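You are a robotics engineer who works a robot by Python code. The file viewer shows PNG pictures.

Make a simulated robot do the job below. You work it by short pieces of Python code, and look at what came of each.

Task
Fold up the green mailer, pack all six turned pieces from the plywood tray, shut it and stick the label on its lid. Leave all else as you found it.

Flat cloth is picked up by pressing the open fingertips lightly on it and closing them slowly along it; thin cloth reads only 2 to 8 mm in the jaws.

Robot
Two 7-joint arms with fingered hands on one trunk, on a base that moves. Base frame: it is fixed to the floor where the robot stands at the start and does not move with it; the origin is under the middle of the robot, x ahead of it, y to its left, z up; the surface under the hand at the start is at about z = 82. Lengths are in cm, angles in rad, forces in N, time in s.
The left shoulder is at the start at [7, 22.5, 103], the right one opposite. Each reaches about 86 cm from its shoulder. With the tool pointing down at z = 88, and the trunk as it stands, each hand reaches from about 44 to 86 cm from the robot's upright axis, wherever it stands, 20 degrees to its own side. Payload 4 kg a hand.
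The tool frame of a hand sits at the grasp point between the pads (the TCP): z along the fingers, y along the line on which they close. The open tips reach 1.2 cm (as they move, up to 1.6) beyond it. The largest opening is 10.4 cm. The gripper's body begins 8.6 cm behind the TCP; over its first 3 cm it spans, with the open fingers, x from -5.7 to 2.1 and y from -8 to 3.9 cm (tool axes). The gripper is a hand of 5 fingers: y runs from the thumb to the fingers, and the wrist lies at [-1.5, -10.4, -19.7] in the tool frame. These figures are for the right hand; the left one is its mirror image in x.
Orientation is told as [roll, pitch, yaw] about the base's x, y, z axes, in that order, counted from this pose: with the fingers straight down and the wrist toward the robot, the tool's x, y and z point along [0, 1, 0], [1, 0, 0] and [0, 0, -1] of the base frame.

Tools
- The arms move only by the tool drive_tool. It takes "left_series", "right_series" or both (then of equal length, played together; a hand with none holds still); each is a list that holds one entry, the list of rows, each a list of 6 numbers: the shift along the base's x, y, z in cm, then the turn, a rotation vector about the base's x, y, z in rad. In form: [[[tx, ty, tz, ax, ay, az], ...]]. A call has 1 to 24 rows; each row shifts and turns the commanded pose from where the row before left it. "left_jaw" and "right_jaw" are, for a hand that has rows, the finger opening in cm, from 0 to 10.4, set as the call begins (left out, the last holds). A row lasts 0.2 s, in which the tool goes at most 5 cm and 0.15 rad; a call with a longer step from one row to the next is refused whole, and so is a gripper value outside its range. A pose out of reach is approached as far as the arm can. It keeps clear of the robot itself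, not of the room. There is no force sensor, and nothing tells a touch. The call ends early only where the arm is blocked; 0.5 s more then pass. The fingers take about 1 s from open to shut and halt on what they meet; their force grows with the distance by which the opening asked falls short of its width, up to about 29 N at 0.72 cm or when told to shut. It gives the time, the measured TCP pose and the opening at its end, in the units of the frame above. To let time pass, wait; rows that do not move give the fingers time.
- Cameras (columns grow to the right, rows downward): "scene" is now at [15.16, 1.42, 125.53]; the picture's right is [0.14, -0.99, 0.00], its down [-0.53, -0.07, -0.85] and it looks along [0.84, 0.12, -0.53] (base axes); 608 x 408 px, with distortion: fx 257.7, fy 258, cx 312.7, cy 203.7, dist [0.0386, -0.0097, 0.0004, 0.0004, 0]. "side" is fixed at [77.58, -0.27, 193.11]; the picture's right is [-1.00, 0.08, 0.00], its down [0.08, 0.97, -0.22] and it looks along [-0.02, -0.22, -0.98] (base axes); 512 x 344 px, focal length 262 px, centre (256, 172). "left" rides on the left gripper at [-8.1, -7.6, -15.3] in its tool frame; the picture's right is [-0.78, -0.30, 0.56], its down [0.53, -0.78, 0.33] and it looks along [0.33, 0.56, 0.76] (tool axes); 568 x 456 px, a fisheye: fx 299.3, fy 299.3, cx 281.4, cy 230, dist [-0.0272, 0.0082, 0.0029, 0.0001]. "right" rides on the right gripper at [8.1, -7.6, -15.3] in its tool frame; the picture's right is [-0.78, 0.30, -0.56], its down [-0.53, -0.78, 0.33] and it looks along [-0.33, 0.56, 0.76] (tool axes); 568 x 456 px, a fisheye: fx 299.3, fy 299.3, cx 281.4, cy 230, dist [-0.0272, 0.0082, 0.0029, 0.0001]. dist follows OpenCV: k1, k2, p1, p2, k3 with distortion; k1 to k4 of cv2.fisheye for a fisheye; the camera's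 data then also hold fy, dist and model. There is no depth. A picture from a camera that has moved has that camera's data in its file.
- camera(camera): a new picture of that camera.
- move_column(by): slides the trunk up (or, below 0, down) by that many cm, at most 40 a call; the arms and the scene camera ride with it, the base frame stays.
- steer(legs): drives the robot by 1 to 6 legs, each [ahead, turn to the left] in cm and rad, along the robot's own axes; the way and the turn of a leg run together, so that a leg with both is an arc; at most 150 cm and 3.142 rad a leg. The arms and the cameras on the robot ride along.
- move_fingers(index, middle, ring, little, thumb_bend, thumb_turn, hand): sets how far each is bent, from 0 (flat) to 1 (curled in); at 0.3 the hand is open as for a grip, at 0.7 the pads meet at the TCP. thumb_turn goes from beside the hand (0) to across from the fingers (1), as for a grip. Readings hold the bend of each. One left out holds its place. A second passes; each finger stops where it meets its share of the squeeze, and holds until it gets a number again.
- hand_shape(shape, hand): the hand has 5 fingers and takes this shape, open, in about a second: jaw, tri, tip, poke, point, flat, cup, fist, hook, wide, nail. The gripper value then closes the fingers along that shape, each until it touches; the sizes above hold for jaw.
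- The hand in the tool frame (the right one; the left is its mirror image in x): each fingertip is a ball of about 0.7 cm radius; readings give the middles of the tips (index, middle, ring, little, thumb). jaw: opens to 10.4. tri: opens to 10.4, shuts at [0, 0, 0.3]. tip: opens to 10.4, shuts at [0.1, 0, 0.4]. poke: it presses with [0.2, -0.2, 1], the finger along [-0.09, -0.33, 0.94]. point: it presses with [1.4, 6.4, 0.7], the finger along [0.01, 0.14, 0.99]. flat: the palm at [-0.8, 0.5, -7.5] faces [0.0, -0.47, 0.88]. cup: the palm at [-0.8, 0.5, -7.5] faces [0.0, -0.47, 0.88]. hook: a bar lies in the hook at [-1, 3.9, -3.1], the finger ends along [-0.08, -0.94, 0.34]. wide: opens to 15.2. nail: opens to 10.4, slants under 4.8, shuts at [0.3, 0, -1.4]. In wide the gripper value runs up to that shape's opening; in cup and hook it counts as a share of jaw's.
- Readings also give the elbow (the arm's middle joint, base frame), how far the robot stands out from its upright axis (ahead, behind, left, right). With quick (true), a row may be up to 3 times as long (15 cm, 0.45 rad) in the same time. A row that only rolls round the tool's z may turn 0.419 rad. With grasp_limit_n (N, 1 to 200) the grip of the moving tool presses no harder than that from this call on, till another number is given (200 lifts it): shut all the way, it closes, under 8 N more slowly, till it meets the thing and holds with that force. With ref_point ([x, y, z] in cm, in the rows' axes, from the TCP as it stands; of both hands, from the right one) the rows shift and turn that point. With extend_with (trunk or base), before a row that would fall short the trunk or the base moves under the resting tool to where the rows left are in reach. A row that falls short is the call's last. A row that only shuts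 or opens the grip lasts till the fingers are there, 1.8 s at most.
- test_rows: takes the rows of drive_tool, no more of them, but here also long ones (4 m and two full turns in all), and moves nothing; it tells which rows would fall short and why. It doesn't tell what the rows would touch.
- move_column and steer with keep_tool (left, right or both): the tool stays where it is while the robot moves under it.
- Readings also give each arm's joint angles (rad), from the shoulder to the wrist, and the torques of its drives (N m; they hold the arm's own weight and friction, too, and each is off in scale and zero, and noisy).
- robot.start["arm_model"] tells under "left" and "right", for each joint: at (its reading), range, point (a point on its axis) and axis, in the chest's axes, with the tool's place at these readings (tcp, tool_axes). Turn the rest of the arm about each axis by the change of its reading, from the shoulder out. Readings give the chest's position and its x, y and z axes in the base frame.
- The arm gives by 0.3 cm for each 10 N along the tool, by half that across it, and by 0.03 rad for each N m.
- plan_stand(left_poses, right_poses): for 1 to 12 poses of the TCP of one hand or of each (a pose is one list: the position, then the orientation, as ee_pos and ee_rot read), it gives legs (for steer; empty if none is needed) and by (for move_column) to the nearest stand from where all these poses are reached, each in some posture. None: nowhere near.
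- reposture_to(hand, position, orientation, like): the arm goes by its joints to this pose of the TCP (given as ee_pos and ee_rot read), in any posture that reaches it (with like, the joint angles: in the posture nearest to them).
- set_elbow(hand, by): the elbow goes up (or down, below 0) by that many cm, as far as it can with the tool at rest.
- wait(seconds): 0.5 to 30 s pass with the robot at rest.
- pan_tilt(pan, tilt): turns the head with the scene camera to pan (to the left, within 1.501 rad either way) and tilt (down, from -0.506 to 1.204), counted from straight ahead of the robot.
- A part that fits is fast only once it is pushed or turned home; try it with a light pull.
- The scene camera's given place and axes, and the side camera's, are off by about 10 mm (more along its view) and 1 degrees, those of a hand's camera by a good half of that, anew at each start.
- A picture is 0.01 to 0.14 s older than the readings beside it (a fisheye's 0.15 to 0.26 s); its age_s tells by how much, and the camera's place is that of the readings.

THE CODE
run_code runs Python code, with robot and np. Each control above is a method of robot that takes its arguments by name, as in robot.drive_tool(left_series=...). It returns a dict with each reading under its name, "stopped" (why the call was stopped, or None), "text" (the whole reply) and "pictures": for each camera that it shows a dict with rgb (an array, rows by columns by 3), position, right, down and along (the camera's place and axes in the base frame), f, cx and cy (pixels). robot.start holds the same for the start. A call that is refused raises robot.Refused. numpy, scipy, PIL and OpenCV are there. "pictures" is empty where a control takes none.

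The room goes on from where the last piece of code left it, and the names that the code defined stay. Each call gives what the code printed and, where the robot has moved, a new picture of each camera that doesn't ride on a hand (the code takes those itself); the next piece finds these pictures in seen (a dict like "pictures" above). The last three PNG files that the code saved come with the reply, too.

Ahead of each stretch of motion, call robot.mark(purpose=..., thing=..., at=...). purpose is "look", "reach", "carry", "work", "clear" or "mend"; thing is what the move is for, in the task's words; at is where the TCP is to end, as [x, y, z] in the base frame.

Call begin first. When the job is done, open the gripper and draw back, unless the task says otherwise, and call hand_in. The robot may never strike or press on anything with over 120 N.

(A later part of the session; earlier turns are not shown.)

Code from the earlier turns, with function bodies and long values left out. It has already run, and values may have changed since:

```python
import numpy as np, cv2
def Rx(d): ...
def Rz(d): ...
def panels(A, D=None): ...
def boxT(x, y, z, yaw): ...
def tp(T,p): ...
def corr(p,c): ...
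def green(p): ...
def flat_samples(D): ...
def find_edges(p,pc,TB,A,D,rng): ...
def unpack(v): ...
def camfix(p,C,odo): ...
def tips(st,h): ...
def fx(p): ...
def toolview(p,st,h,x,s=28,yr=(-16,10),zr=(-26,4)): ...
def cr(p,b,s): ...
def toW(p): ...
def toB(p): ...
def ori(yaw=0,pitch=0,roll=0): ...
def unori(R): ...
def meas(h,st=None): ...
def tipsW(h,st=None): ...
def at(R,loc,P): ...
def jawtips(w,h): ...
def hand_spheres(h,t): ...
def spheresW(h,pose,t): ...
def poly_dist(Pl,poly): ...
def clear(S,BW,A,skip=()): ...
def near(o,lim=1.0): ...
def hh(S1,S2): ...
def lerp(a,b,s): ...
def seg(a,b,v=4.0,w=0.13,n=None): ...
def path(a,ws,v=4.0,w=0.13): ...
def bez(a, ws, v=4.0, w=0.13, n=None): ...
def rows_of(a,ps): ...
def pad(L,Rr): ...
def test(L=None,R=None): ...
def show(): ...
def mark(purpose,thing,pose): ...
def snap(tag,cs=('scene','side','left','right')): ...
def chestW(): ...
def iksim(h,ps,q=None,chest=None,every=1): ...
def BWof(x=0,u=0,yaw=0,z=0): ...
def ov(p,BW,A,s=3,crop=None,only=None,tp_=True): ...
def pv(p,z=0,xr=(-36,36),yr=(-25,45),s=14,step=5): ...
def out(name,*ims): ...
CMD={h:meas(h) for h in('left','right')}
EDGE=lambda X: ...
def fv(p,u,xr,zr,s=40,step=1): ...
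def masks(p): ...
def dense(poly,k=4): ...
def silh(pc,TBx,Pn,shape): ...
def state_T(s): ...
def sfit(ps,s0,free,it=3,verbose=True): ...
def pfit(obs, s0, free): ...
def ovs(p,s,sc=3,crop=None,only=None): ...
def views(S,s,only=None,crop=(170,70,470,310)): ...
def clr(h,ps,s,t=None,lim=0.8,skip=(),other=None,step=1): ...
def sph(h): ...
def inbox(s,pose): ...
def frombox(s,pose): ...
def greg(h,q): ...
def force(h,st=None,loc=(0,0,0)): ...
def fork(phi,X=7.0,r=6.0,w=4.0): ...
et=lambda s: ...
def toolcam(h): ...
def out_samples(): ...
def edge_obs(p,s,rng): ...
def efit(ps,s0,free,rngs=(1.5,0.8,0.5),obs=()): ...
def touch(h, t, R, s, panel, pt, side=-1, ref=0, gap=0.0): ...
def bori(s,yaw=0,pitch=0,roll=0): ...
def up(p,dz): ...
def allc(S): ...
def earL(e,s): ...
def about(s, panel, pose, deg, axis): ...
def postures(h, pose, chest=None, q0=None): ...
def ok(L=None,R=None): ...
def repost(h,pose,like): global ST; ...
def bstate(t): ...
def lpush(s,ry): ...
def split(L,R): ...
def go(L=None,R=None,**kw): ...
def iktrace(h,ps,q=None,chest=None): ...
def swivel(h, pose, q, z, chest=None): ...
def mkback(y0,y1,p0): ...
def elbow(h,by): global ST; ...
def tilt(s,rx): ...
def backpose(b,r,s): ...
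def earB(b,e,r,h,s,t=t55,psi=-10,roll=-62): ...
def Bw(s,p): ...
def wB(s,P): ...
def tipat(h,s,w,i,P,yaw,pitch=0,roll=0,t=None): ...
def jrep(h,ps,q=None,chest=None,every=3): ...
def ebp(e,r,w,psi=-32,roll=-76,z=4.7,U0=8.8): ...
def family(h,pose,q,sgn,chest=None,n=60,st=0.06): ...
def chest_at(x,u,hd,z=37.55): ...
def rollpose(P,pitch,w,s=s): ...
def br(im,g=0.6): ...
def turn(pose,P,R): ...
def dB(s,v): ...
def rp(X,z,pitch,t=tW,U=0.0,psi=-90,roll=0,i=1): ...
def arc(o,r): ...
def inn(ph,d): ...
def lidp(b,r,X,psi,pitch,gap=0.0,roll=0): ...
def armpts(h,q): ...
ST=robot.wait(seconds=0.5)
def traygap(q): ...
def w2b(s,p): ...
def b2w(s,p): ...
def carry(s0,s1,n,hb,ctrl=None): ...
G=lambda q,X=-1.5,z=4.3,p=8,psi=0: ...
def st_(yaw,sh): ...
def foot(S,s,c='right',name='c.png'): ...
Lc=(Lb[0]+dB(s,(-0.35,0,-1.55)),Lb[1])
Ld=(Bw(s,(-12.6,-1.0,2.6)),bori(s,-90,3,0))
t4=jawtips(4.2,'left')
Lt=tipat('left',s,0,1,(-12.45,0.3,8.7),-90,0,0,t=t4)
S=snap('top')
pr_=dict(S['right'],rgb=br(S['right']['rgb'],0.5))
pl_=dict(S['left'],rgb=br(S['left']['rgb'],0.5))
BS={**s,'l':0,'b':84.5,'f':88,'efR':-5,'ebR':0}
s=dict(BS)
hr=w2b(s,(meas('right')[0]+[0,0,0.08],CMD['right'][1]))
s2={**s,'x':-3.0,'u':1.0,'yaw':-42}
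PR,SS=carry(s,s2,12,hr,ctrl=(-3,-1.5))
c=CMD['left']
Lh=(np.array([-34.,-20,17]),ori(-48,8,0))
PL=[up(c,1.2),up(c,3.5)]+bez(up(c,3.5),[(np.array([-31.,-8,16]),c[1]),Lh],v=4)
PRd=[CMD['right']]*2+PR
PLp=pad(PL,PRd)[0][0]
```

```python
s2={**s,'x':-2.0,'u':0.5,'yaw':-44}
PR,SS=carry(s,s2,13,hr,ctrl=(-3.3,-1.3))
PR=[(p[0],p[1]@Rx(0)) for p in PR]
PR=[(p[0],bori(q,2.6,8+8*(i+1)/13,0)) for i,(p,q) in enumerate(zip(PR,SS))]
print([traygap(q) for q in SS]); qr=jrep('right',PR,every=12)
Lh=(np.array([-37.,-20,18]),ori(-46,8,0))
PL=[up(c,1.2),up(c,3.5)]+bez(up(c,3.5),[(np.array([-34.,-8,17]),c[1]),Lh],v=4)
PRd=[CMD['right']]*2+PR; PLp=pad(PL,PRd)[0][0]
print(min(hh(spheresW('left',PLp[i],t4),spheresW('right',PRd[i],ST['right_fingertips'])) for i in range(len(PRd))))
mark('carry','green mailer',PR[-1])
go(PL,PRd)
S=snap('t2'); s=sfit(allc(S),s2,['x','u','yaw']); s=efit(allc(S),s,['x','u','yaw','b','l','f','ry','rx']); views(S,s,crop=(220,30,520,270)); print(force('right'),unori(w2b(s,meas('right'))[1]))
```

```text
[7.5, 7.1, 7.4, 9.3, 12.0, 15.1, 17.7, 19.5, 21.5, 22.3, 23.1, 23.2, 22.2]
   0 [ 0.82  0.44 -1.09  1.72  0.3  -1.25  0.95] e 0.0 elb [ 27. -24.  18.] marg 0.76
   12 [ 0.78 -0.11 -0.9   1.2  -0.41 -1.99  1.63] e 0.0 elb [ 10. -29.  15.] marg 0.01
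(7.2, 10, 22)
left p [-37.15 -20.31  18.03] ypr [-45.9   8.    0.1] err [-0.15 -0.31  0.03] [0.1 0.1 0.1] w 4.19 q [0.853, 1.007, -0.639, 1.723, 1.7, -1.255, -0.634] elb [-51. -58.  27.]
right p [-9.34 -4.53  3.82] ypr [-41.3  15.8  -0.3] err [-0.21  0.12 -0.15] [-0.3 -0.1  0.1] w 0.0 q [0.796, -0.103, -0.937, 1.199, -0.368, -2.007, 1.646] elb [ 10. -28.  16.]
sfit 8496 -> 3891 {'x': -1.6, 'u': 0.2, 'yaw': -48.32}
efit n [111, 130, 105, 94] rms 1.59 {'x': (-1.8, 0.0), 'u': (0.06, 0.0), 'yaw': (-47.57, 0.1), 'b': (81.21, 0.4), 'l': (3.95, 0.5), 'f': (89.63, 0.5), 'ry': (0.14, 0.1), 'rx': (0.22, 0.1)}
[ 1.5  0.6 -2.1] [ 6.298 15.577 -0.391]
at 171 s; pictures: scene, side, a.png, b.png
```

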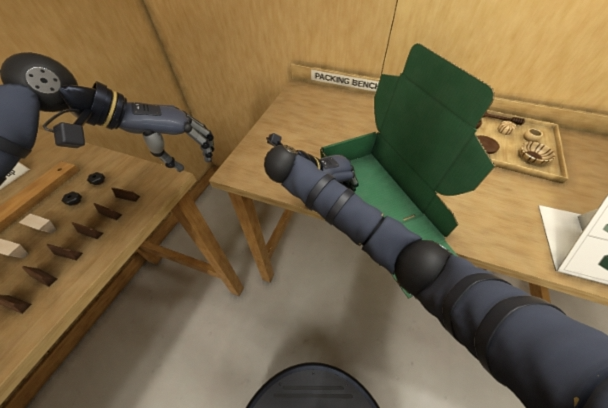

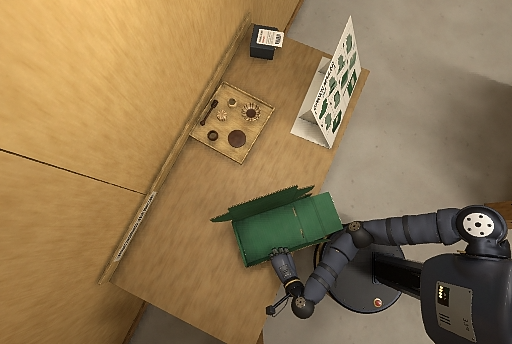

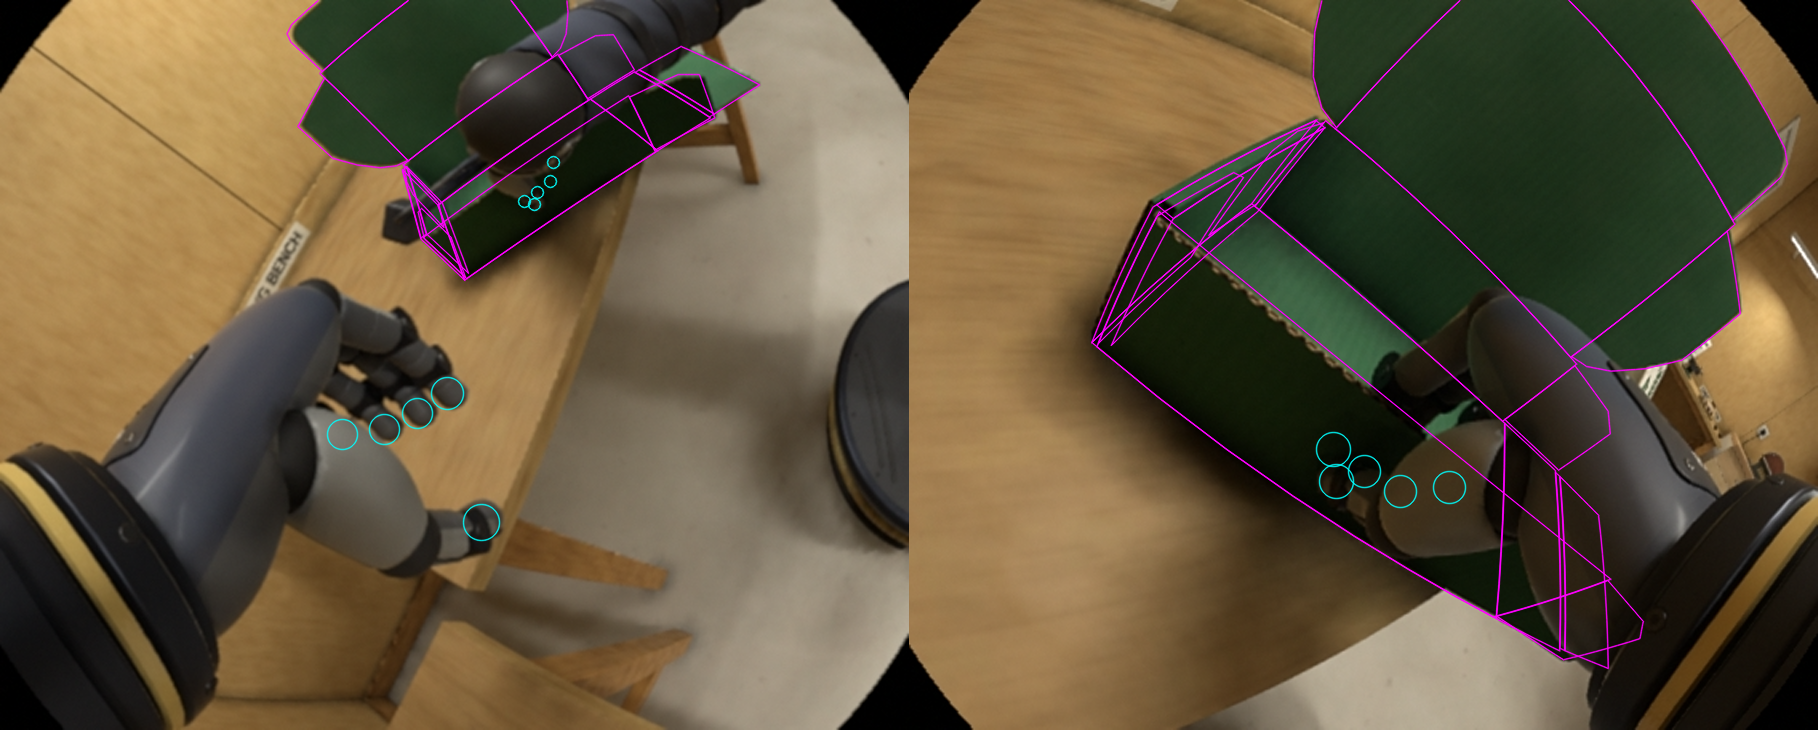

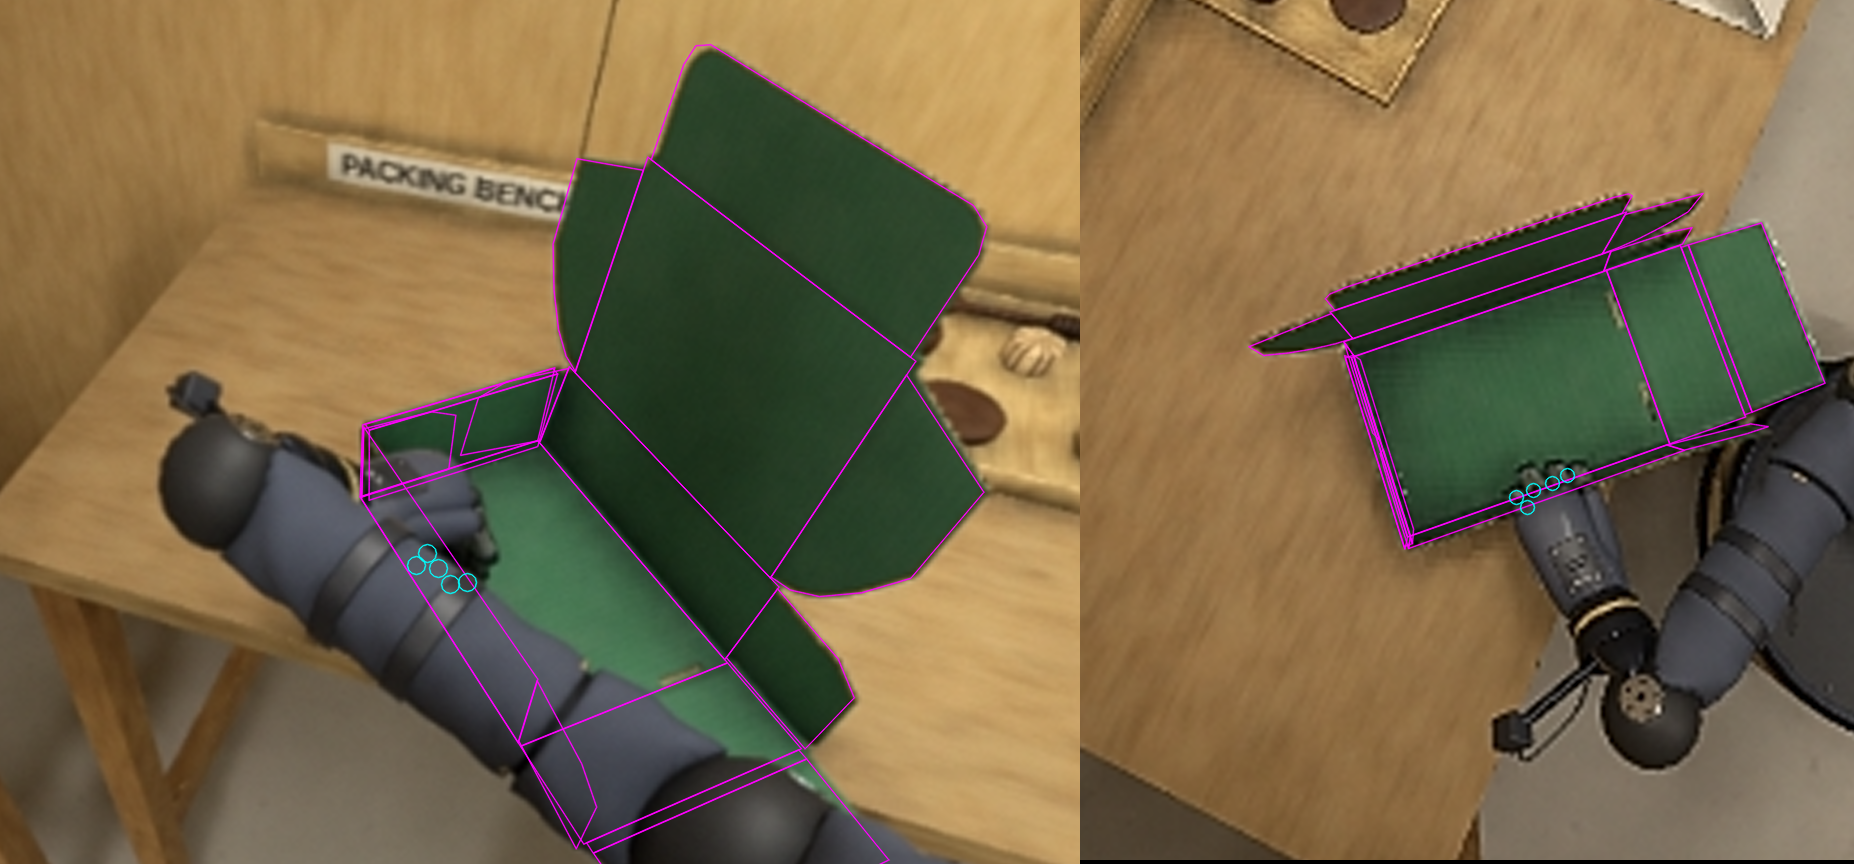

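```python
BS={**s,'rx':0,'ry':0,'b':84,'l':1,'f':88,'efR':-3}; s=dict(BS)
t3=jawtips(3.5,'right')
def tch(panel,e,r,psi,pitch,ref,z=4.0,roll=0,gap=0.0,dmax=4.5):
    q={**s,panel:e}; R=bori(s,psi,pitch,roll); T,poly=panels(q)[panel]; M=state_T(s)@T; n=-M[:3,2]; P=tp(M,[r,-z if panel[1]=='f' else z,-0.15])
    Sx=hand_spheres('right',t3); loc=t3[ref]; Q=(Sx[:,:3]-loc)@R.T
    for d in np.arange(0.5,dmax,0.05):
        Pl=(P+n*d+Q-M[:3,3])@M[:3,:3]; dd=poly_dist(Pl,poly)-Sx[:,3]
        if dd.min()>=gap: break
    return at(R,loc,P+n*d),q,int(Sx[dd.argmin(),4]),round(d,2)
KF=[(-4,6.8,50,22,2,1.3),(20,6.8,55,22,2,0),(45,6.6,62,22,2,0),(70,6.3,70,22,1,0),(95,6.0,80,22,1,0),(120,6.0,88,22,0,0),(138,6.0,92,20,0,0),(151,6.0,95,18,0,0)]
KB=[(0,6.6,100,45,0,1.3),(22,6.6,100,45,0,0),(47,6.5,100,42,0,0),(72,6.3,96,38,1,0),(97,6.0,90,34,1,0),(120,6.0,84,32,2,0),(138,6.0,80,30,2,0),(151,6.0,76,30,2,0)]
Lf=(Bw(s,(-4.2,-8.85,3.4)),bori(s,0,7,0)); SLf=spheresW('left',Lf,jawtips(0,'left'))
EF=[];EB=[]
for K,pn,E in((KF,'efR',EF),(KB,'ebR',EB)):
    for e,r,psi,pt,ref,g in K:
        p,q,tag,d=tch(pn,e,r,psi,pt,ref,gap=g); E.append(p); Sx=spheresW('right',p,t3)
        if pn=='ebR': q['efR']=80
        print(pn,e,tag,d,wB(s,p[0]+t3@p[1].T)[[0,2,4]].round(1).tolist(),near(clear(Sx,state_T(s),q,skip=(pn,)),1.5),hh(Sx,SLf)[0])
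```

```text
efR -4 13 3.25 [[17.1, -15.1, 3.5], [19.2, -12.6, 3.9], [21.0, -17.7, 1.7]] {} 12.6
efR 20 12 1.45 [[17.7, -10.6, 3.6], [19.6, -7.9, 4.0], [21.9, -12.8, 1.9]] {} 14.3
efR 45 12 1.45 [[16.9, -8.1, 3.7], [18.5, -5.2, 4.1], [21.3, -9.8, 2.0]] {} 15.0
efR 70 11 1.6 [[15.9, -5.0, 4.2], [17.1, -1.9, 4.6], [20.5, -6.1, 2.4]] {} 16.3
efR 95 11 1.55 [[13.6, -4.3, 4.2], [14.2, -1.0, 4.6], [18.3, -4.5, 2.5]] {} 15.0
efR 120 0 0.85 [[10.6, -3.0, 4.2], [10.7, 0.3, 4.6], [15.3, -2.6, 2.4]] {} 12.4
efR 138 0 0.85 [[8.9, -4.0, 4.2], [8.8, -0.7, 4.5], [13.6, -3.2, 2.5]] {} 10.3
efR 151 10 0.9 [[8.0, -4.9, 4.1], [7.7, -1.6, 4.5], [12.7, -3.9, 2.7]] {} 8.9
ebR 0 10 2.45 [[19.3, 11.6, 3.7], [18.9, 14.9, 4.0], [22.7, 12.8, 0.2]] {'table': (-0.2, 4)} 28.3
ebR 22 0 0.85 [[19.2, 7.5, 4.1], [18.8, 10.8, 4.5], [22.6, 8.7, 0.7]] {'iR': (0.0, 4), 'table': (0.3, 4), 'sR': (0.6, 4), 'oR': (1.3, 4)} 25.7
ebR 47 0 0.9 [[17.9, 5.0, 4.4], [17.5, 8.3, 4.7], [21.5, 6.3, 1.1]] {'iR': (0.4, 4), 'sR': (0.4, 4), 'oR': (0.7, 4), 'table': (0.7, 4)} 23.3
ebR 72 0 1.2 [[16.1, 1.8, 4.6], [15.9, 5.1, 4.9], [20.0, 2.8, 1.6]] {'oR': (0.9, 4), 'sR': (1.0, 4), 'table': (1.3, 4), 'iR': (1.4, 14)} 20.2
ebR 97 11 0.95 [[13.1, 1.3, 4.6], [13.2, 4.6, 5.0], [17.3, 1.9, 1.9]] {'efR': (1.1, 10), 'oR': (1.2, 4)} 17.2
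ebR 120 2 0.9 [[10.2, 0.0, 4.2], [10.6, 3.3, 4.6], [14.5, 0.2, 1.6]] {'efR': (-0.0, 4), 'oR': (0.9, 4), 'table': (1.2, 4), 'base': (1.5, 4)} 14.2
ebR 138 3 1.15 [[8.4, 0.8, 4.1], [9.1, 4.1, 4.5], [12.9, 0.6, 1.7]] {'efR': (-0.1, 14), 'base': (1.0, 4), 'oR': (1.0, 4), 'table': (1.3, 4)} 13.1
ebR 151 3 1.4 [[7.3, 1.6, 4.1], [8.2, 4.8, 4.4], [11.7, 1.1, 1.6]] {'efR': (-0.4, 14), 'base': (0.9, 4), 'table': (1.2, 4), 'oR': (1.4, 4)} 12.6
at 171 s; pictures: none, as the robot has not moved
```

```python
t0=jawtips(0.6,'right')
def earang(pn,Sx,e0,s):
    for e in np.arange(e0,175,1.0):
        T,poly=panels({**s,pn:e})[pn]; M=state_T(s)@T; Pl=(Sx[:,:3]-M[:3,3])@M[:3,:3]; dd=poly_dist(Pl,poly)-Sx[:,3]
        if dd.min()>=-0.05: i=dd.argmin(); return e,int(Sx[i,4]),Pl[i,:2].round(1)
    return 175,-1,None
def tcpb(X,U,z,psi,pt,roll=0): return (Bw(s,(X,U,z)),bori(s,psi,pt,roll))
EF=[tcpb(*k) for k in[(18.3,-14.6,3.4,55,24),(18.8,-12.2,3.4,58,24),(18.9,-10.0,3.4,62,24),(18.5,-7.9,3.4,66,24),(17.6,-6.0,3.4,71,24),(16.2,-4.6,3.4,76,24),(14.5,-3.8,3.4,81,24),(12.7,-3.4,3.4,86,24),(11.0,-3.4,3.5,90,23),(9.6,-3.8,3.6,93,22),(8.6,-4.5,3.7,95,20)]]
EB=[tcpb(*k) for k in[(20.3,12.4,3.3,98,42),(20.2,10.2,3.3,98,42),(19.9,8.0,3.3,98,42),(19.0,6.0,3.4,97,41),(17.6,4.3,3.4,95,39),(15.8,3.1,3.5,93,37),(13.8,2.4,3.5,91,35),(11.8,2.2,3.5,90,33),(10.0,2.3,3.5,90,31),(8.6,2.6,3.5,90,30)]]
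for pn,E in(('efR',EF),('ebR',EB)):
    e=-3 if pn=='efR' else 0
    for p in E:
        Sx=spheresW('right',p,t0); e,tag,pt=earang(pn,Sx,e,s); q={**s,pn:e}
        if pn=='ebR': q['efR']=80
        print(pn,e,tag,pt,near(clear(Sx,state_T(s),q,skip=(pn,)),1.2),hh(Sx,SLf)[0])
```

```text
efR -3.0 13 [ 7.4 -7. ] {} 12.0
efR 13.0 13 [ 7.6 -7. ] {} 13.2
efR 32.0 12 [ 6.1 -7.7] {} 14.2
efR 49.0 12 [ 6.7 -7.7] {} 15.0
efR 69.0 11 [ 5.5 -7.6] {} 15.5
efR 87.0 11 [ 6.  -7.6] {} 15.6
efR 102.0 11 [ 6.5 -7.5] {} 14.6
efR 115.0 11 [ 7.1 -7.5] {} 12.9
efR 131.0 0 [ 5.4 -3.3] {} 11.1
efR 144.0 0 [ 5.9 -3.4] {} 9.5
efR 155.0 10 [ 5.9 -6.3] {} 8.1
ebR 0.0 10 [7.9 6.4] {} 28.4
ebR 7.0 10 [7.7 6.1] {} 27.0
ebR 24.0 0 [6.4 3.5] {} 25.4
ebR 43.0 0 [6.4 3.4] {} 23.5
ebR 62.0 0 [6.6 3.2] {} 21.3
ebR 83.0 11 [5.4 7.8] {} 19.1
ebR 107.0 12 [4.1 7.8] {} 17.0
ebR 134.0 3 [2.9 5. ] {} 15.2
ebR 154.0 13 [4.  6.9] {} 13.8
ebR 165.0 13 [5.1 6.9] {} 13.0
at 171 s; pictures: none, as the robot has not moved
```

```python
EF[-1]=tcpb(9.0,-4.15,3.7,95,21); EF=EF[:-2]+[tcpb(10.0,-3.65,3.6,93,22),EF[-1]]; EB=EB[:-2]+[tcpb(10.5,2.25,3.5,90,32)]
c=CMD['right']; R1=[up(c,0.6),up(c,3.2),up(c,6.2)]
R2=bez(R1[-1],[(c[0]+dB(s,(6,-7,9)),lerp(c,EF[0],0.35)[1]),(EF[0][0]+dB(s,(-2,-3,4)),EF[0][1]),EF[0]],v=4)
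L2=[CMD['left']]*3+bez(CMD['left'],[(Lf[0]+dB(s,(0,-4,15)),Lf[1]),up(Lf,12),Lf],v=4.2)
(Lp,Rp),n=pad(L2,R2); print(len(L2),len(R2))
print([hh(spheresW('left',a,t4),spheresW('right',b,t0))[0] for a,b in zip(Lp,Rp)])
clr('right',R2,s,t=t0,lim=0.9); clr('left',L2,s,t=t4,lim=0.9); jrep('right',R1+R2,every=5); jrep('left',L2,every=20)
mark('clear','front wall of the green mailer',R1[-1]); go(None,R1,rj=3.4,quiet=True)
mark('reach','front-right ear of the green mailer',R2[-1]); go(L2,R2,rj=0.6,lj=4.2)
S=snap('t3'); s=efit(allc(S),s,['x','u','yaw','b','l','f']); views(S,s,crop=(220,30,520,270)); print(wB(s,tipsW('left')).round(1),wB(s,tipsW('right')).round(1))
```

```text
13 8
[7.8, 8.4, 10.5, 12.3, 14.3, 16.1, 19.7, 22.1, 21.4, 19.9, 16.9, 14.1, 12.0]
  right 7 [ -0.2 -23.3   3.4] {'efR': (0.3, 13)} 
   0 [ 0.75 -0.13 -0.85  1.22 -0.49 -1.99  1.58] e 0.0 elb [ 10. -29.  15.] marg 0.01
   5 [ 0.44 -0.13 -0.82  1.82 -0.83 -1.98  1.08] e 0.0 elb [ 12. -37.   9.] marg 0.03
   10 [ 0.06  0.41 -1.05  2.31 -0.76 -1.61  1.14] e 0.0 elb [ 33. -43.   7.] marg 0.2
   0 [ 0.86  1.   -0.64  1.72  1.69 -1.26 -0.63] e 0.0 elb [-51. -57.  27.] marg 0.75
   12 [ 0.97  0.21 -1.02  1.17  1.2  -0.96 -0.48] e 0.0 elb [-34. -39.  20.] marg 0.61
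left 13 left hand would fall short: row 9, 10, 11 (row 9: the arm would meet the other arm; short by 1.9 cm and 0.0 rad; the last pose is in reach with the trunk moved by 5.0 cm; with extend_with the robot looks for a place from which the rows are in reach)
left fingertips at the last pose, as now bent (base frame): [[72.8, 8.5, 85.6], [74.4, 8.9, 85.6], [76.1, 9.4, 86.0], [77.5, 9.7, 87.2], [71.9, 14.1, 85.0]]
right 13 right hand would fall short: row 1 (row 1: the arm would meet the robot's body; short by 3.2 cm and 0.105 rad; another posture of the arm reaches the last pose; with extend_with the robot looks for a place from which the rows are in reach)
right fingertips at the last pose, as now bent (base frame): [[52.1, 11.0, 86.0], [51.5, 9.5, 86.0], [50.8, 7.9, 86.4], [49.9, 6.6, 87.5], [47.6, 12.1, 84.1]]
Traceback (most recent call last):
  File "code112", line 9, in <module>
    mark('reach','front-right ear of the green mailer',R2[-1]); go(L2,R2,rj=0.6,lj=4.2)
                                                                ~~^^^^^^^^^^^^^^^^^^^^^
  File "code42", line 14, in go
    if not ok(L,R): raise RuntimeError('out of reach; nothing moved')
                    ^^^^^^^^^^^^^^^^^^^^^^^^^^^^^^^^^^^^^^^^^^^^^^^^^
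RuntimeError: out of reach; nothing moved
at 172 s; pictures: scene, side
```

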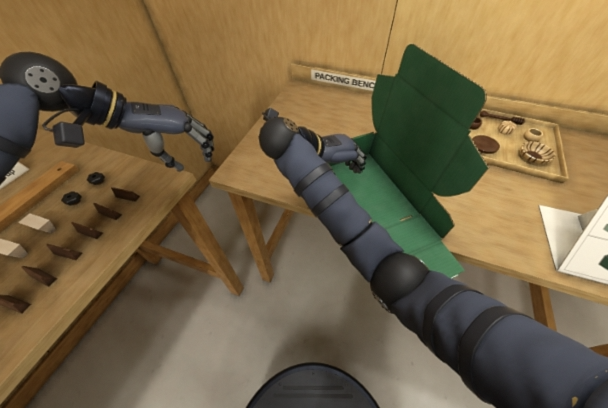

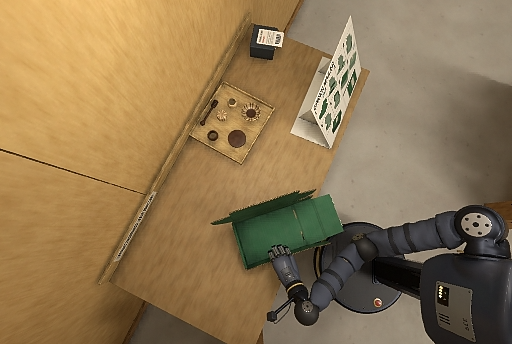

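```python
show(); c=CMD['right']
def both(L,R):
    (L,R),n=pad(L,R); k=int(np.ceil(n/24)); kw={}
    for h,ps in(('left',L),('right',R)):
        if ps: kw[h+'_series']=[rows_of(CMD[h],ps[::-1][::k][::-1])]
    t=robot.test_rows(**kw)['text']; return '\n'.join(l[:330] for l in t.split('\n') if 'fingertips' not in l)
EF[0]=tcpb(18.3,-15.2,3.4,57,24)
R2=bez(c,[(c[0]+dB(s,(7,1,3)),bori(s,45,16,0)),(c[0]+dB(s,(17,-6,3)),bori(s,57,20,0)),(EF[0][0]+dB(s,(0,-2,4)),EF[0][1]),EF[0]],v=4)
clr('right',R2,s,t=t0,lim=0.9); jrep('right',R2+EF,every=4); print(both(None,R2+EF)); print(both(L2,R2))
```

```text
left p [-37.15 -20.31  18.04] ypr [-45.9   8.    0.1] err [-0.15 -0.31  0.04] [0.1 0.1 0.1] w 4.19 q [0.855, 1.007, -0.639, 1.723, 1.7, -1.257, -0.634] elb [-51. -58.  26.]
right p [-9.27 -4.5   9.84] ypr [-41.3  15.9  -0.3] err [-0.14  0.14 -0.33] [-0.3 -0.1  0.1] w 3.31 q [0.724, -0.244, -0.651, 1.297, -0.738, -2.009, 1.34] elb [  7. -31.  15.]
  right 8 [ -0.7 -23.7   3.4] {'efR': (0.8, 13)} 
   0 [ 0.65 -0.18 -0.68  1.49 -0.73 -1.99  1.22] e 0.0 elb [  9. -32.  13.] marg 0.02
   4 [ 0.41  0.09 -0.79  2.13 -0.57 -1.9   0.9 ] e 0.0 elb [ 20. -35.   8.] marg 0.1
   8 [ 0.06  0.42 -1.06  2.32 -0.75 -1.59  1.12] e 0.0 elb [ 33. -43.   7.] marg 0.19
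   12 [ 0.07  0.76 -0.9   2.39 -0.45 -1.3   1.18] e 0.0 elb [ 42. -39.  13.] marg 0.12
   16 [ 0.31  0.99 -0.88  2.2  -0.01 -0.77  1.03] e 0.0 elb [ 46. -34.  20.] marg 0.32
   19 [ 0.56  0.96 -1.02  2.07  0.3  -0.67  0.79] e 0.0 elb [ 44. -30.  21.] marg 0.44
every row is in reach
every row is in reach
at 172 s; pictures: scene, side
```

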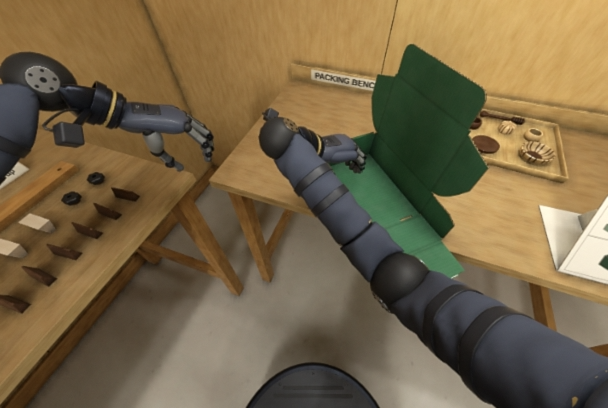

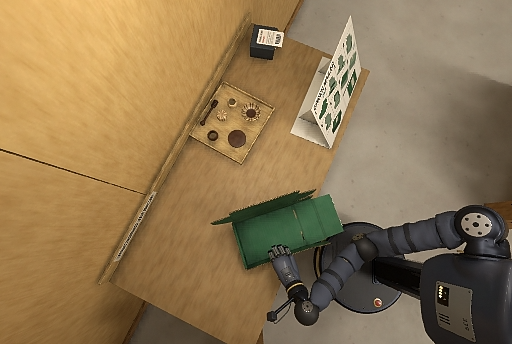

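```python
def ok(L=None,R=None):
    t=both(L,R)
    if 'every row is in reach' in t and 'short' not in t: return True
    print(t); return False
mark('reach','front-right ear of the green mailer',R2[-1]); go(L2,R2,rj=0.6,lj=4.2)
S=snap('t3'); s=efit(allc(S),s,['x','u','yaw','b','l','f']); views(S,s,crop=(220,30,520,270)); print(wB(s,tipsW('left')).round(1),wB(s,tipsW('right')).round(1))
```

```text
left p [-11.12  -2.96   3.23] ypr [-47.4   6.9   0. ] err [ 0.05 -0.15 -0.17] [-0.   0.   0.2] w 4.19 q [0.965, 0.206, -1.012, 1.182, 1.189, -0.965, -0.469] elb [-34. -39.  20.]
right p [ -0.85 -23.65   3.11] ypr [ 9.2 23.8 -0.1] err [-0.18  0.05 -0.29] [-0.1 -0.1 -0.2] w 0.48 q [0.072, 0.414, -1.066, 2.313, -0.747, -1.593, 1.127] elb [ 33. -43.   7.]
efit n [129, 112, 65, 107] rms 1.51 {'x': (-2.35, 0.0), 'u': (-0.34, 0.0), 'yaw': (-47.82, 0.1), 'b': (82.52, 0.4), 'l': (4.65, 0.5), 'f': (89.05, 0.7)}
[[ -3.4  -5.4   3.2]
 [ -5.1  -5.4   3.2]
 [ -6.8  -5.5   3.6]
 [ -8.3  -5.4   4.8]
 [ -3.8 -11.1   2.5]] [[ 17.  -14.5   3.2]
 [ 17.9 -13.1   3.1]
 [ 18.9 -11.6   3.6]
 [ 19.9 -10.5   4.7]
 [ 19.  -15.    2.4]]
at 176 s; pictures: scene, side, a.png, b.png
```

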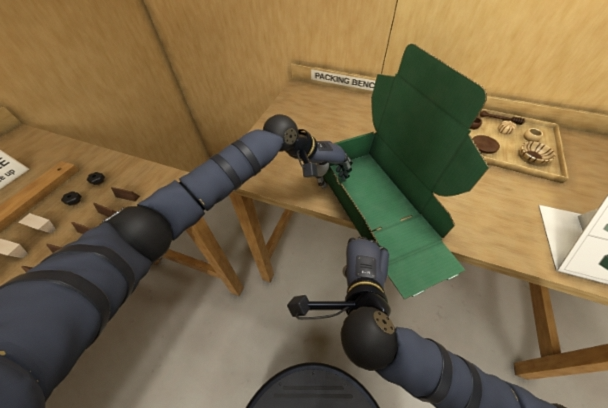

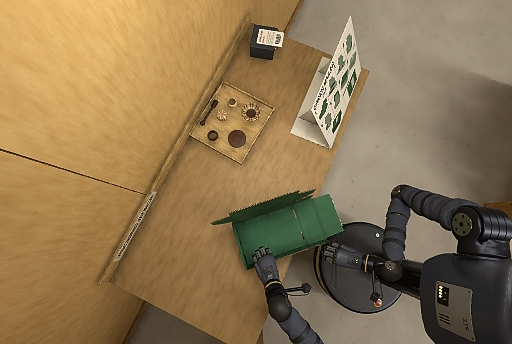

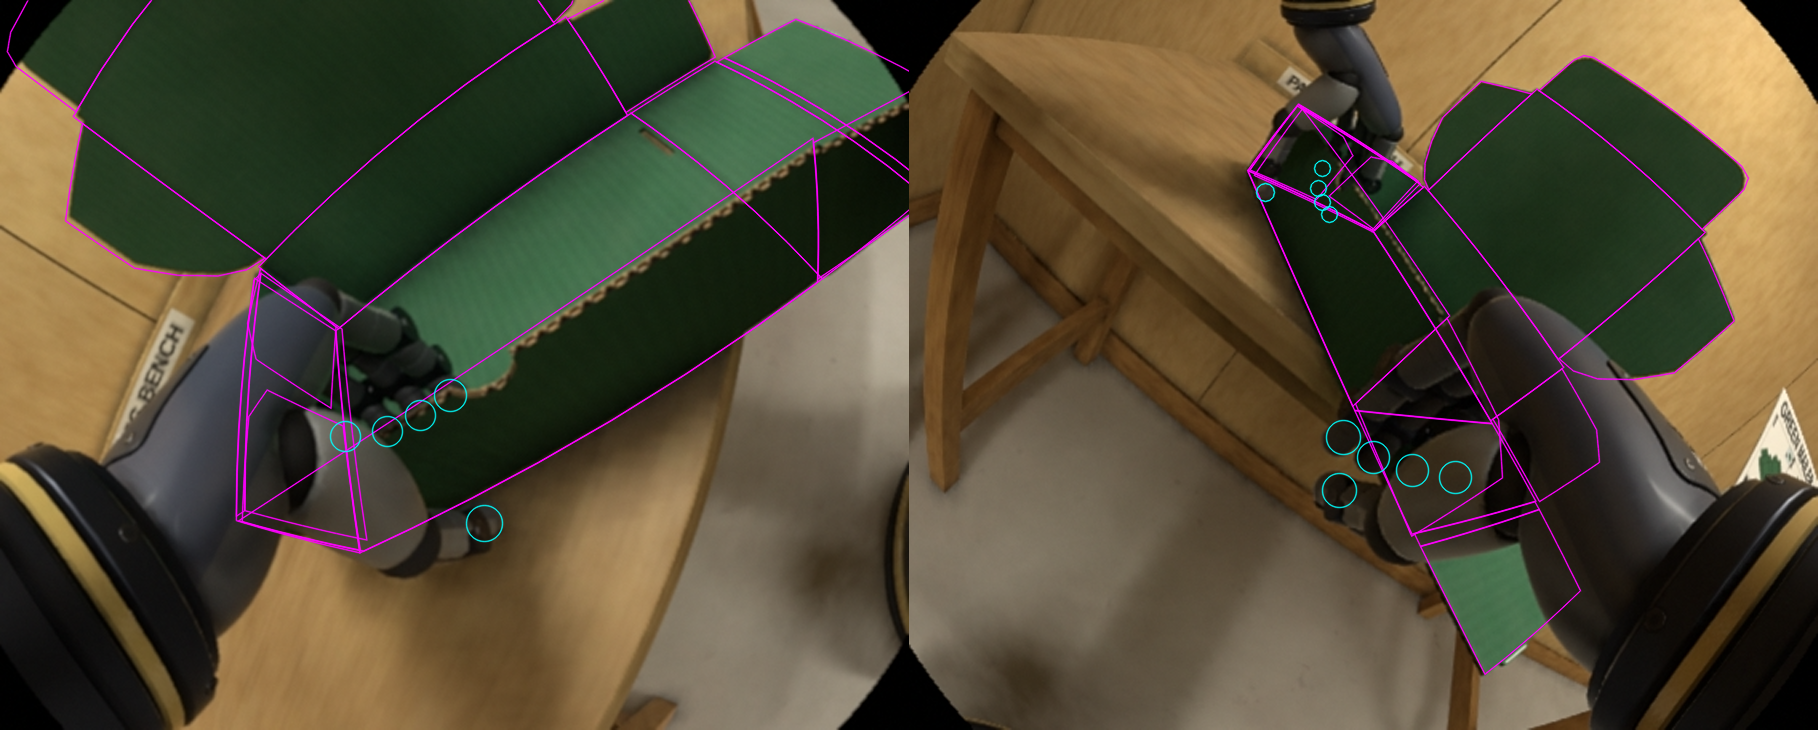

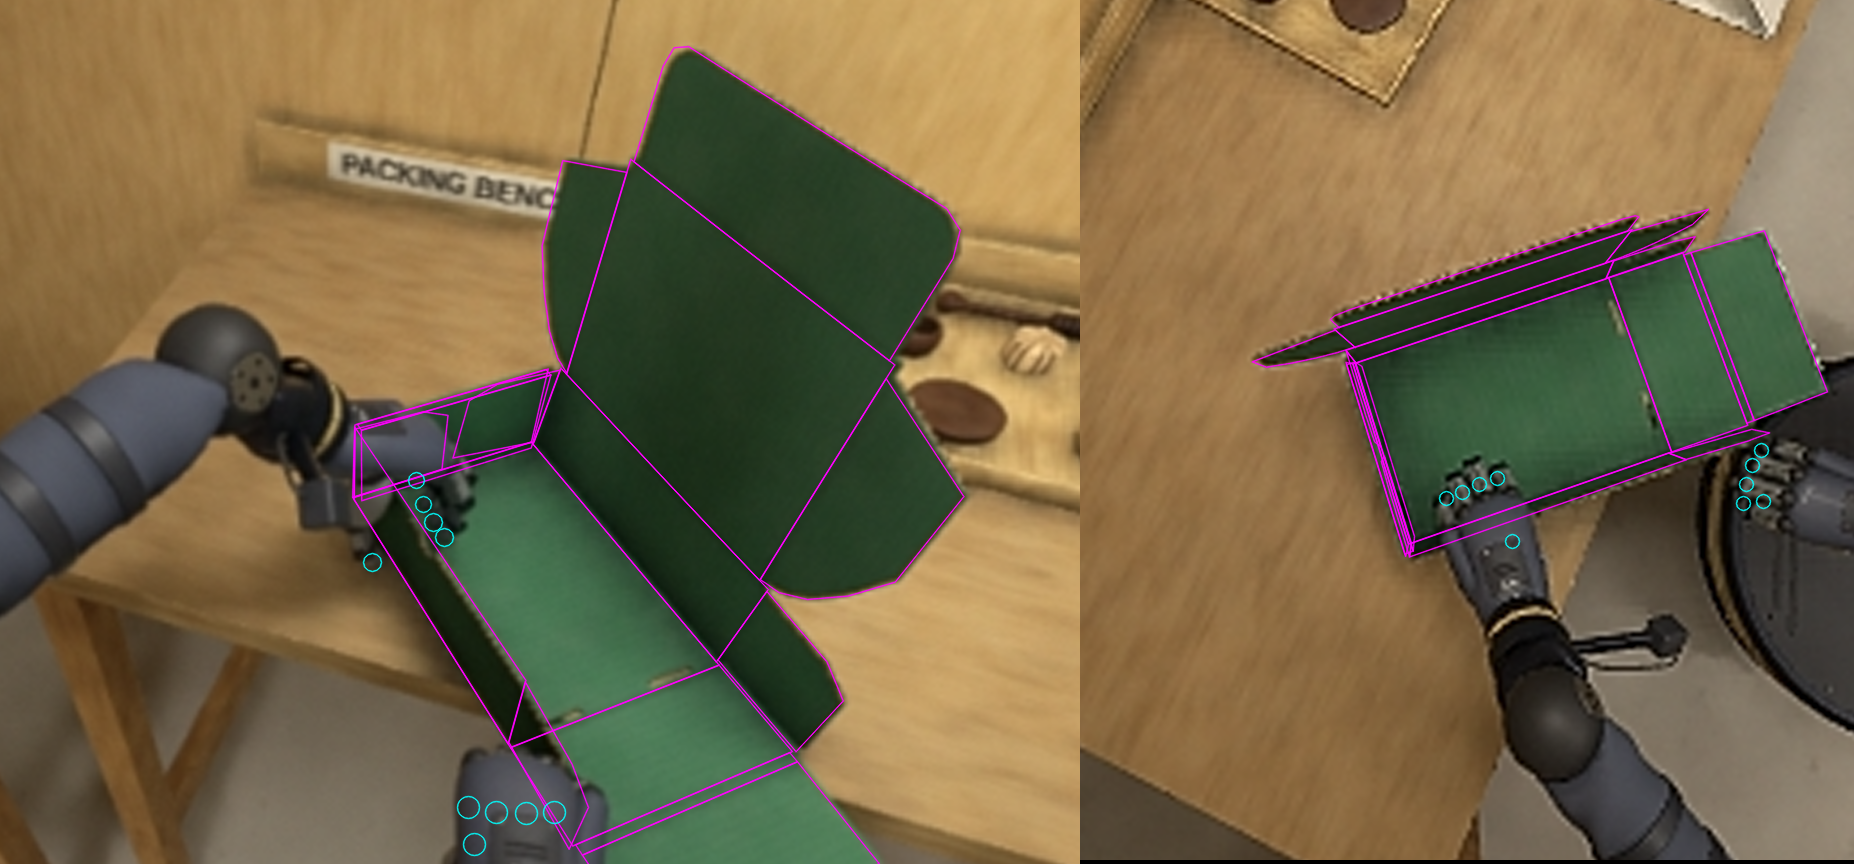

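```python
s0=dict(BS); BS={**s,'b':84,'l':2,'f':88}; s=dict(BS)
rb=lambda ps,a,b:[b2w(b,w2b(a,p)) for p in ps]
EF=rb(EF,s0,s); EB=rb(EB,s0,s)
Lf=(Bw(s,(-3.8,-8.85,3.4)),bori(s,0,7,0))
mark('work','front wall of the green mailer',up(Lf,-1.1))
go([Lf],None,quiet=True); go([Lf],None,lj=0.0,grasp_limit_n=200,quiet=True); print(ST['left_width'],wB(s,tipsW('left')).round(1))
if ST['left_width']<0.6:
    mark('work','front-right ear of the green mailer',EF[-1])
    go([up(Lf,-0.6),up(Lf,-1.15)],[EF[0],EF[0]]+EF[1:])
print(force('left'),force('right'))
S=snap('efR'); s=efit(allc(S),{**s,'efR':150},['x','u','yaw','b','l','f']); views(S,s,crop=(220,30,520,270))
```

```text
0.15 [[-3.2 -8.3  3.1]
 [-4.8 -8.3  3.2]
 [-6.6 -8.5  3.4]
 [-8.1 -8.5  4.7]
 [-3.6 -9.6  2.9]]
left p [-11.52  -3.4    3.18] ypr [-47.9   7.6   0.3] err [-0.05  0.07  0.93] [ 0.7 -0.2 -0.1] w 0.1 q [0.96, 0.232, -1.03, 1.204, 1.21, -0.946, -0.476] elb [-34. -40.  20.]
right p [ 0.57 -9.93  3.45] ypr [47.  21.  -0.2] err [-0.05 -0.13 -0.25] [ 0.1 -0.2 -0.2] w 0.55 q [0.559, 0.935, -1.03, 2.065, 0.276, -0.691, 0.808] elb [ 43. -30.  20.]
[-2.1  0.2 13.8] [ 2.8 -1.6  2.3]
efit n [114, 97, 60, 95] rms 1.31 {'x': (-3.19, 0.0), 'u': (0.91, 0.0), 'yaw': (-37.84, 0.1), 'b': (82.21, 0.4), 'l': (3.56, 0.5), 'f': (89.12, 0.6)}
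at 182 s; pictures: scene, side, a.png, b.png
```

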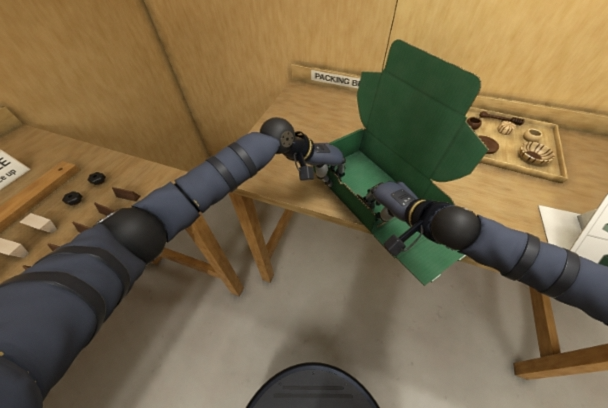

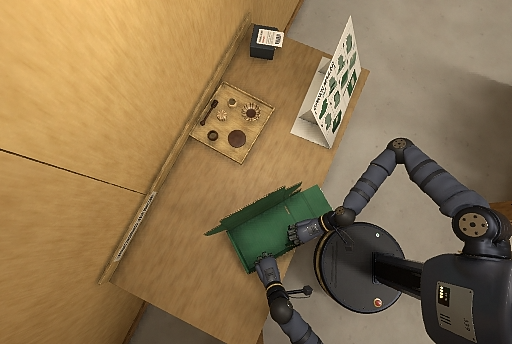

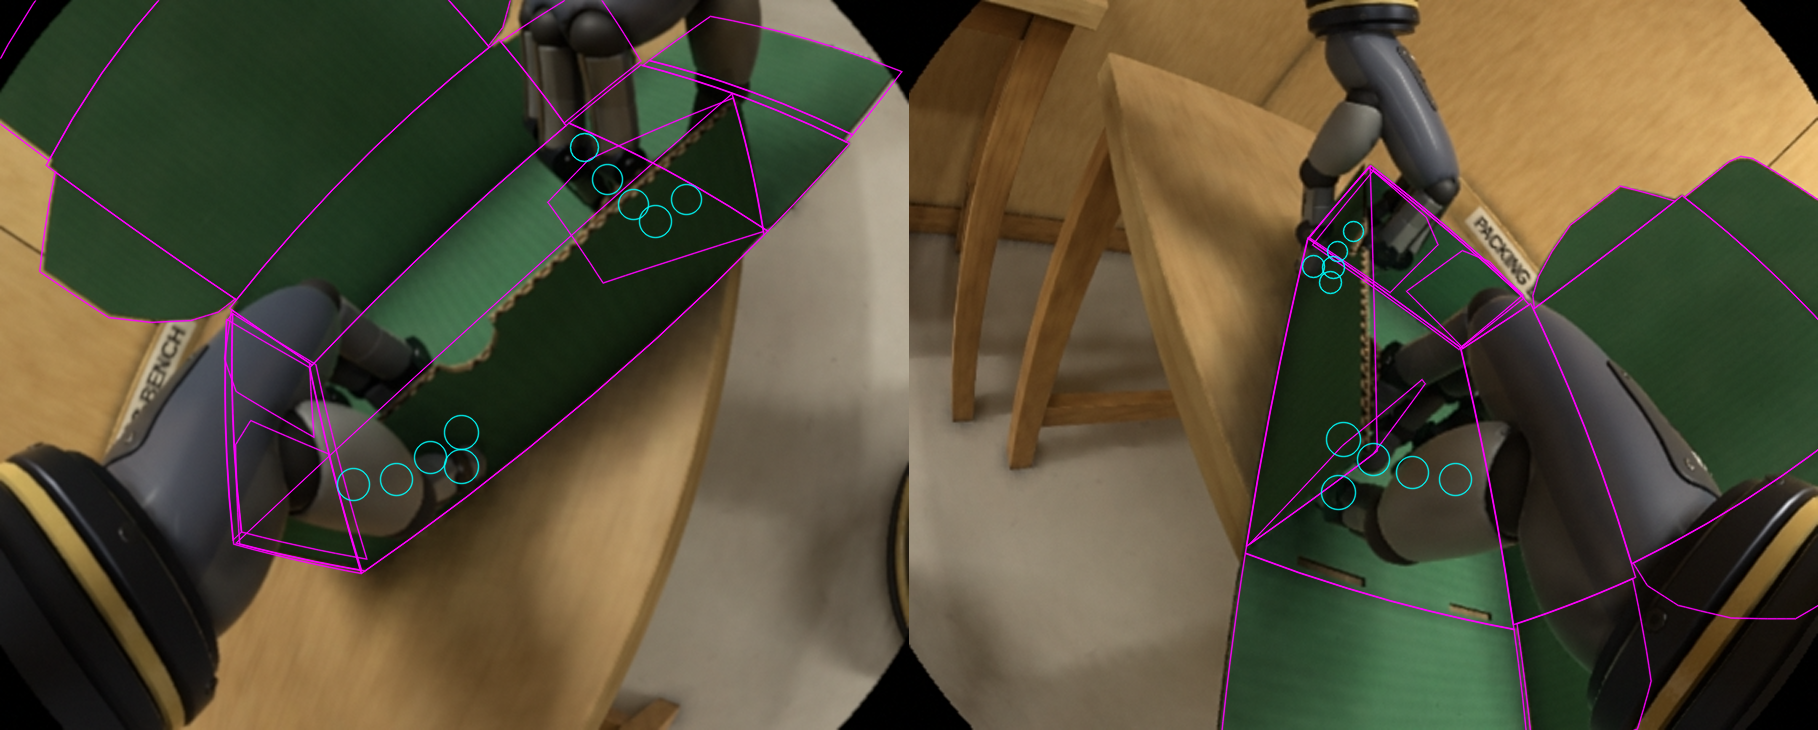

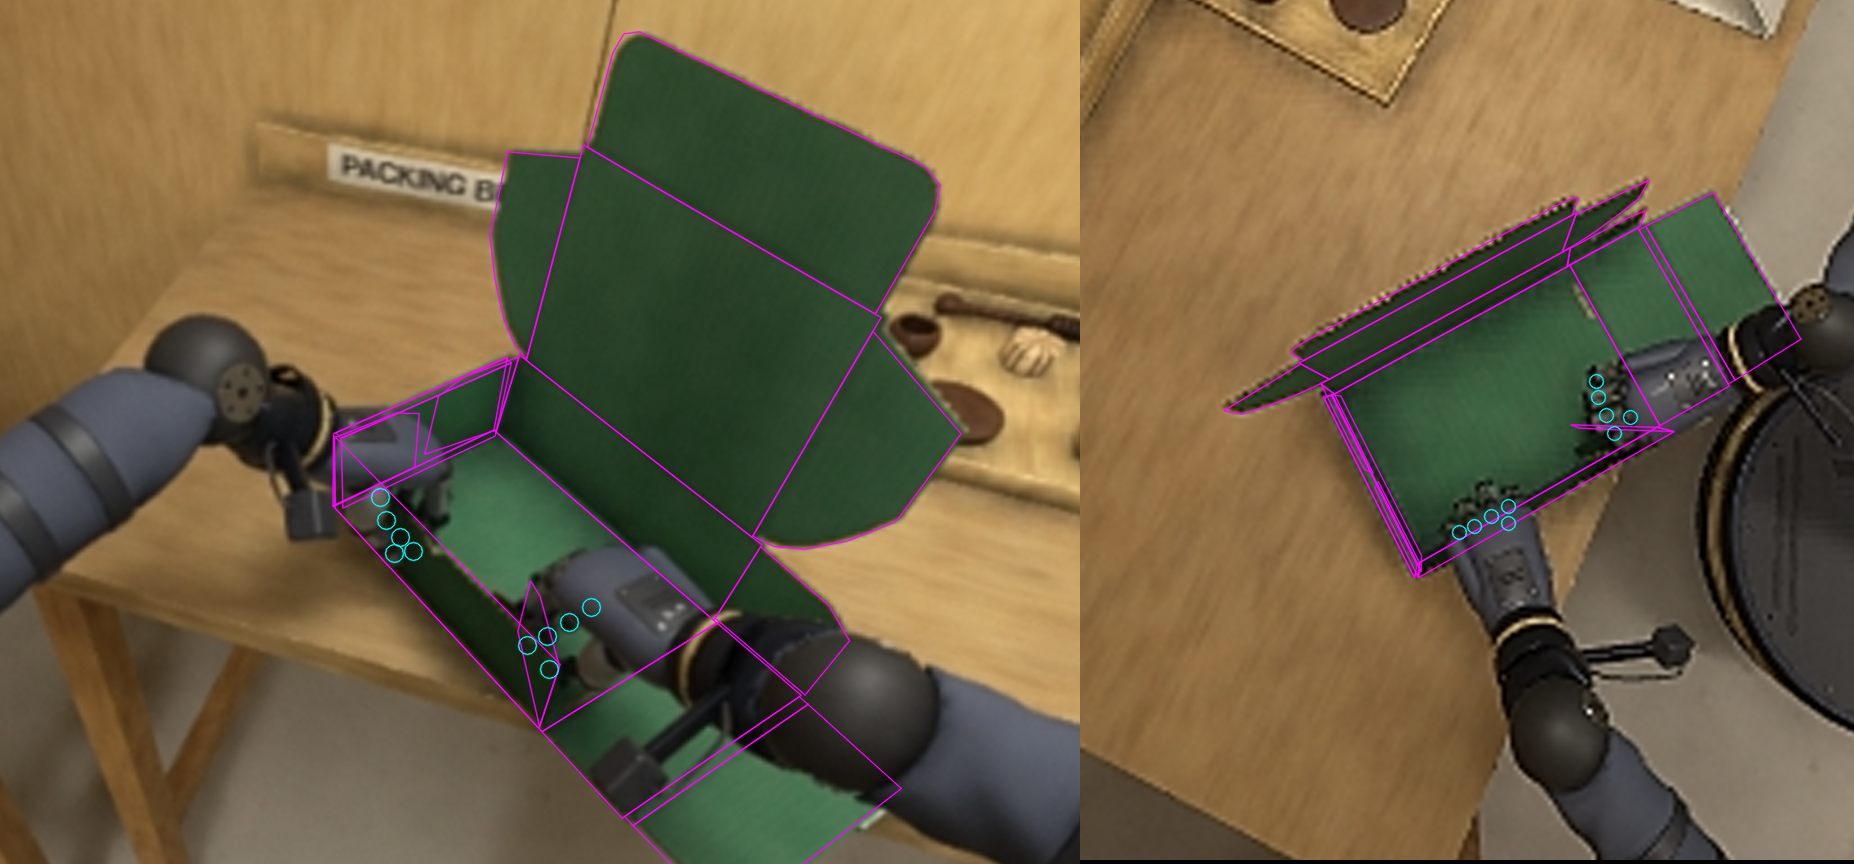

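```python
BS={**s,'b':83,'l':3,'f':88,'efR':98}; s=dict(BS)
print(wB(s,CMD['right'][0]),unori(w2b(s,CMD['right'])[1]))
c=CMD['right']
Rt=[tcpb(*k) for k in[(9.6,-4.3,3.7,87,23),(11.8,-2.6,3.6,89,26),(14.6,-1.2,3.6,91,29),(17.8,0.2,3.5,93,33),(21.2,1.8,3.5,95,36),(23.8,4.6,3.4,97,39),(24.8,8.2,3.4,98,41),(24.0,11.5,3.3,98,42),(21.0,12.6,3.3,98,42)]]
clr('right',Rt[3:],s,t=t0,lim=0.9); jrep('right',Rt,every=8)
mark('reach','back-right ear of the green mailer',Rt[-1])
go([CMD['left']]*7+[up(Lf,-1.45),up(Lf,-1.7)],Rt)
print(force('left'),force('right'))
S=snap('ebR0'); s=efit(allc(S),s,['x','u','yaw','b','l','f']); views(S,s,crop=(220,30,520,270))
```

```text
[ 9.58  -6.121  3.7  ] [85.014 21.     0.   ]
   0 [ 0.57  0.99 -1.04  2.02  0.32 -0.56  0.77] e 0.0 elb [ 44. -30.  22.] marg 0.49
   8 [ 0.09  1.18 -0.53  1.49 -0.1   0.62  1.1 ] e 0.0 elb [ 50. -37.  25.] marg 1.03
left p [-11.42  -3.62   3.16] ypr [-48.1   7.8   0.4] err [ 0.04 -0.15  1.46] [ 0.8 -0.3 -0.3] w 0.07 q [0.956, 0.232, -1.028, 1.203, 1.213, -0.941, -0.487] elb [-34. -40.  20.]
right p [21.01 -2.03  3.1 ] ypr [60.  41.8 -0.2] err [-0.11 -0.01 -0.2 ] [ 0.1 -0.2 -0.2] w 0.55 q [0.115, 1.185, -0.564, 1.482, -0.086, 0.613, 1.079] elb [ 50. -37.  25.]
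[-1.8 -1.1 20.4] [ 1.1 -0.3  0.3]
efit n [125, 98, 85, 134] rms 1.14 {'x': (-3.01, 0.0), 'u': (0.97, 0.0), 'yaw': (-37.7, 0.1), 'b': (83.36, 0.3), 'l': (2.37, 0.4), 'f': (88.68, 0.5)}
at 185 s; pictures: scene, side, a.png, b.png
```

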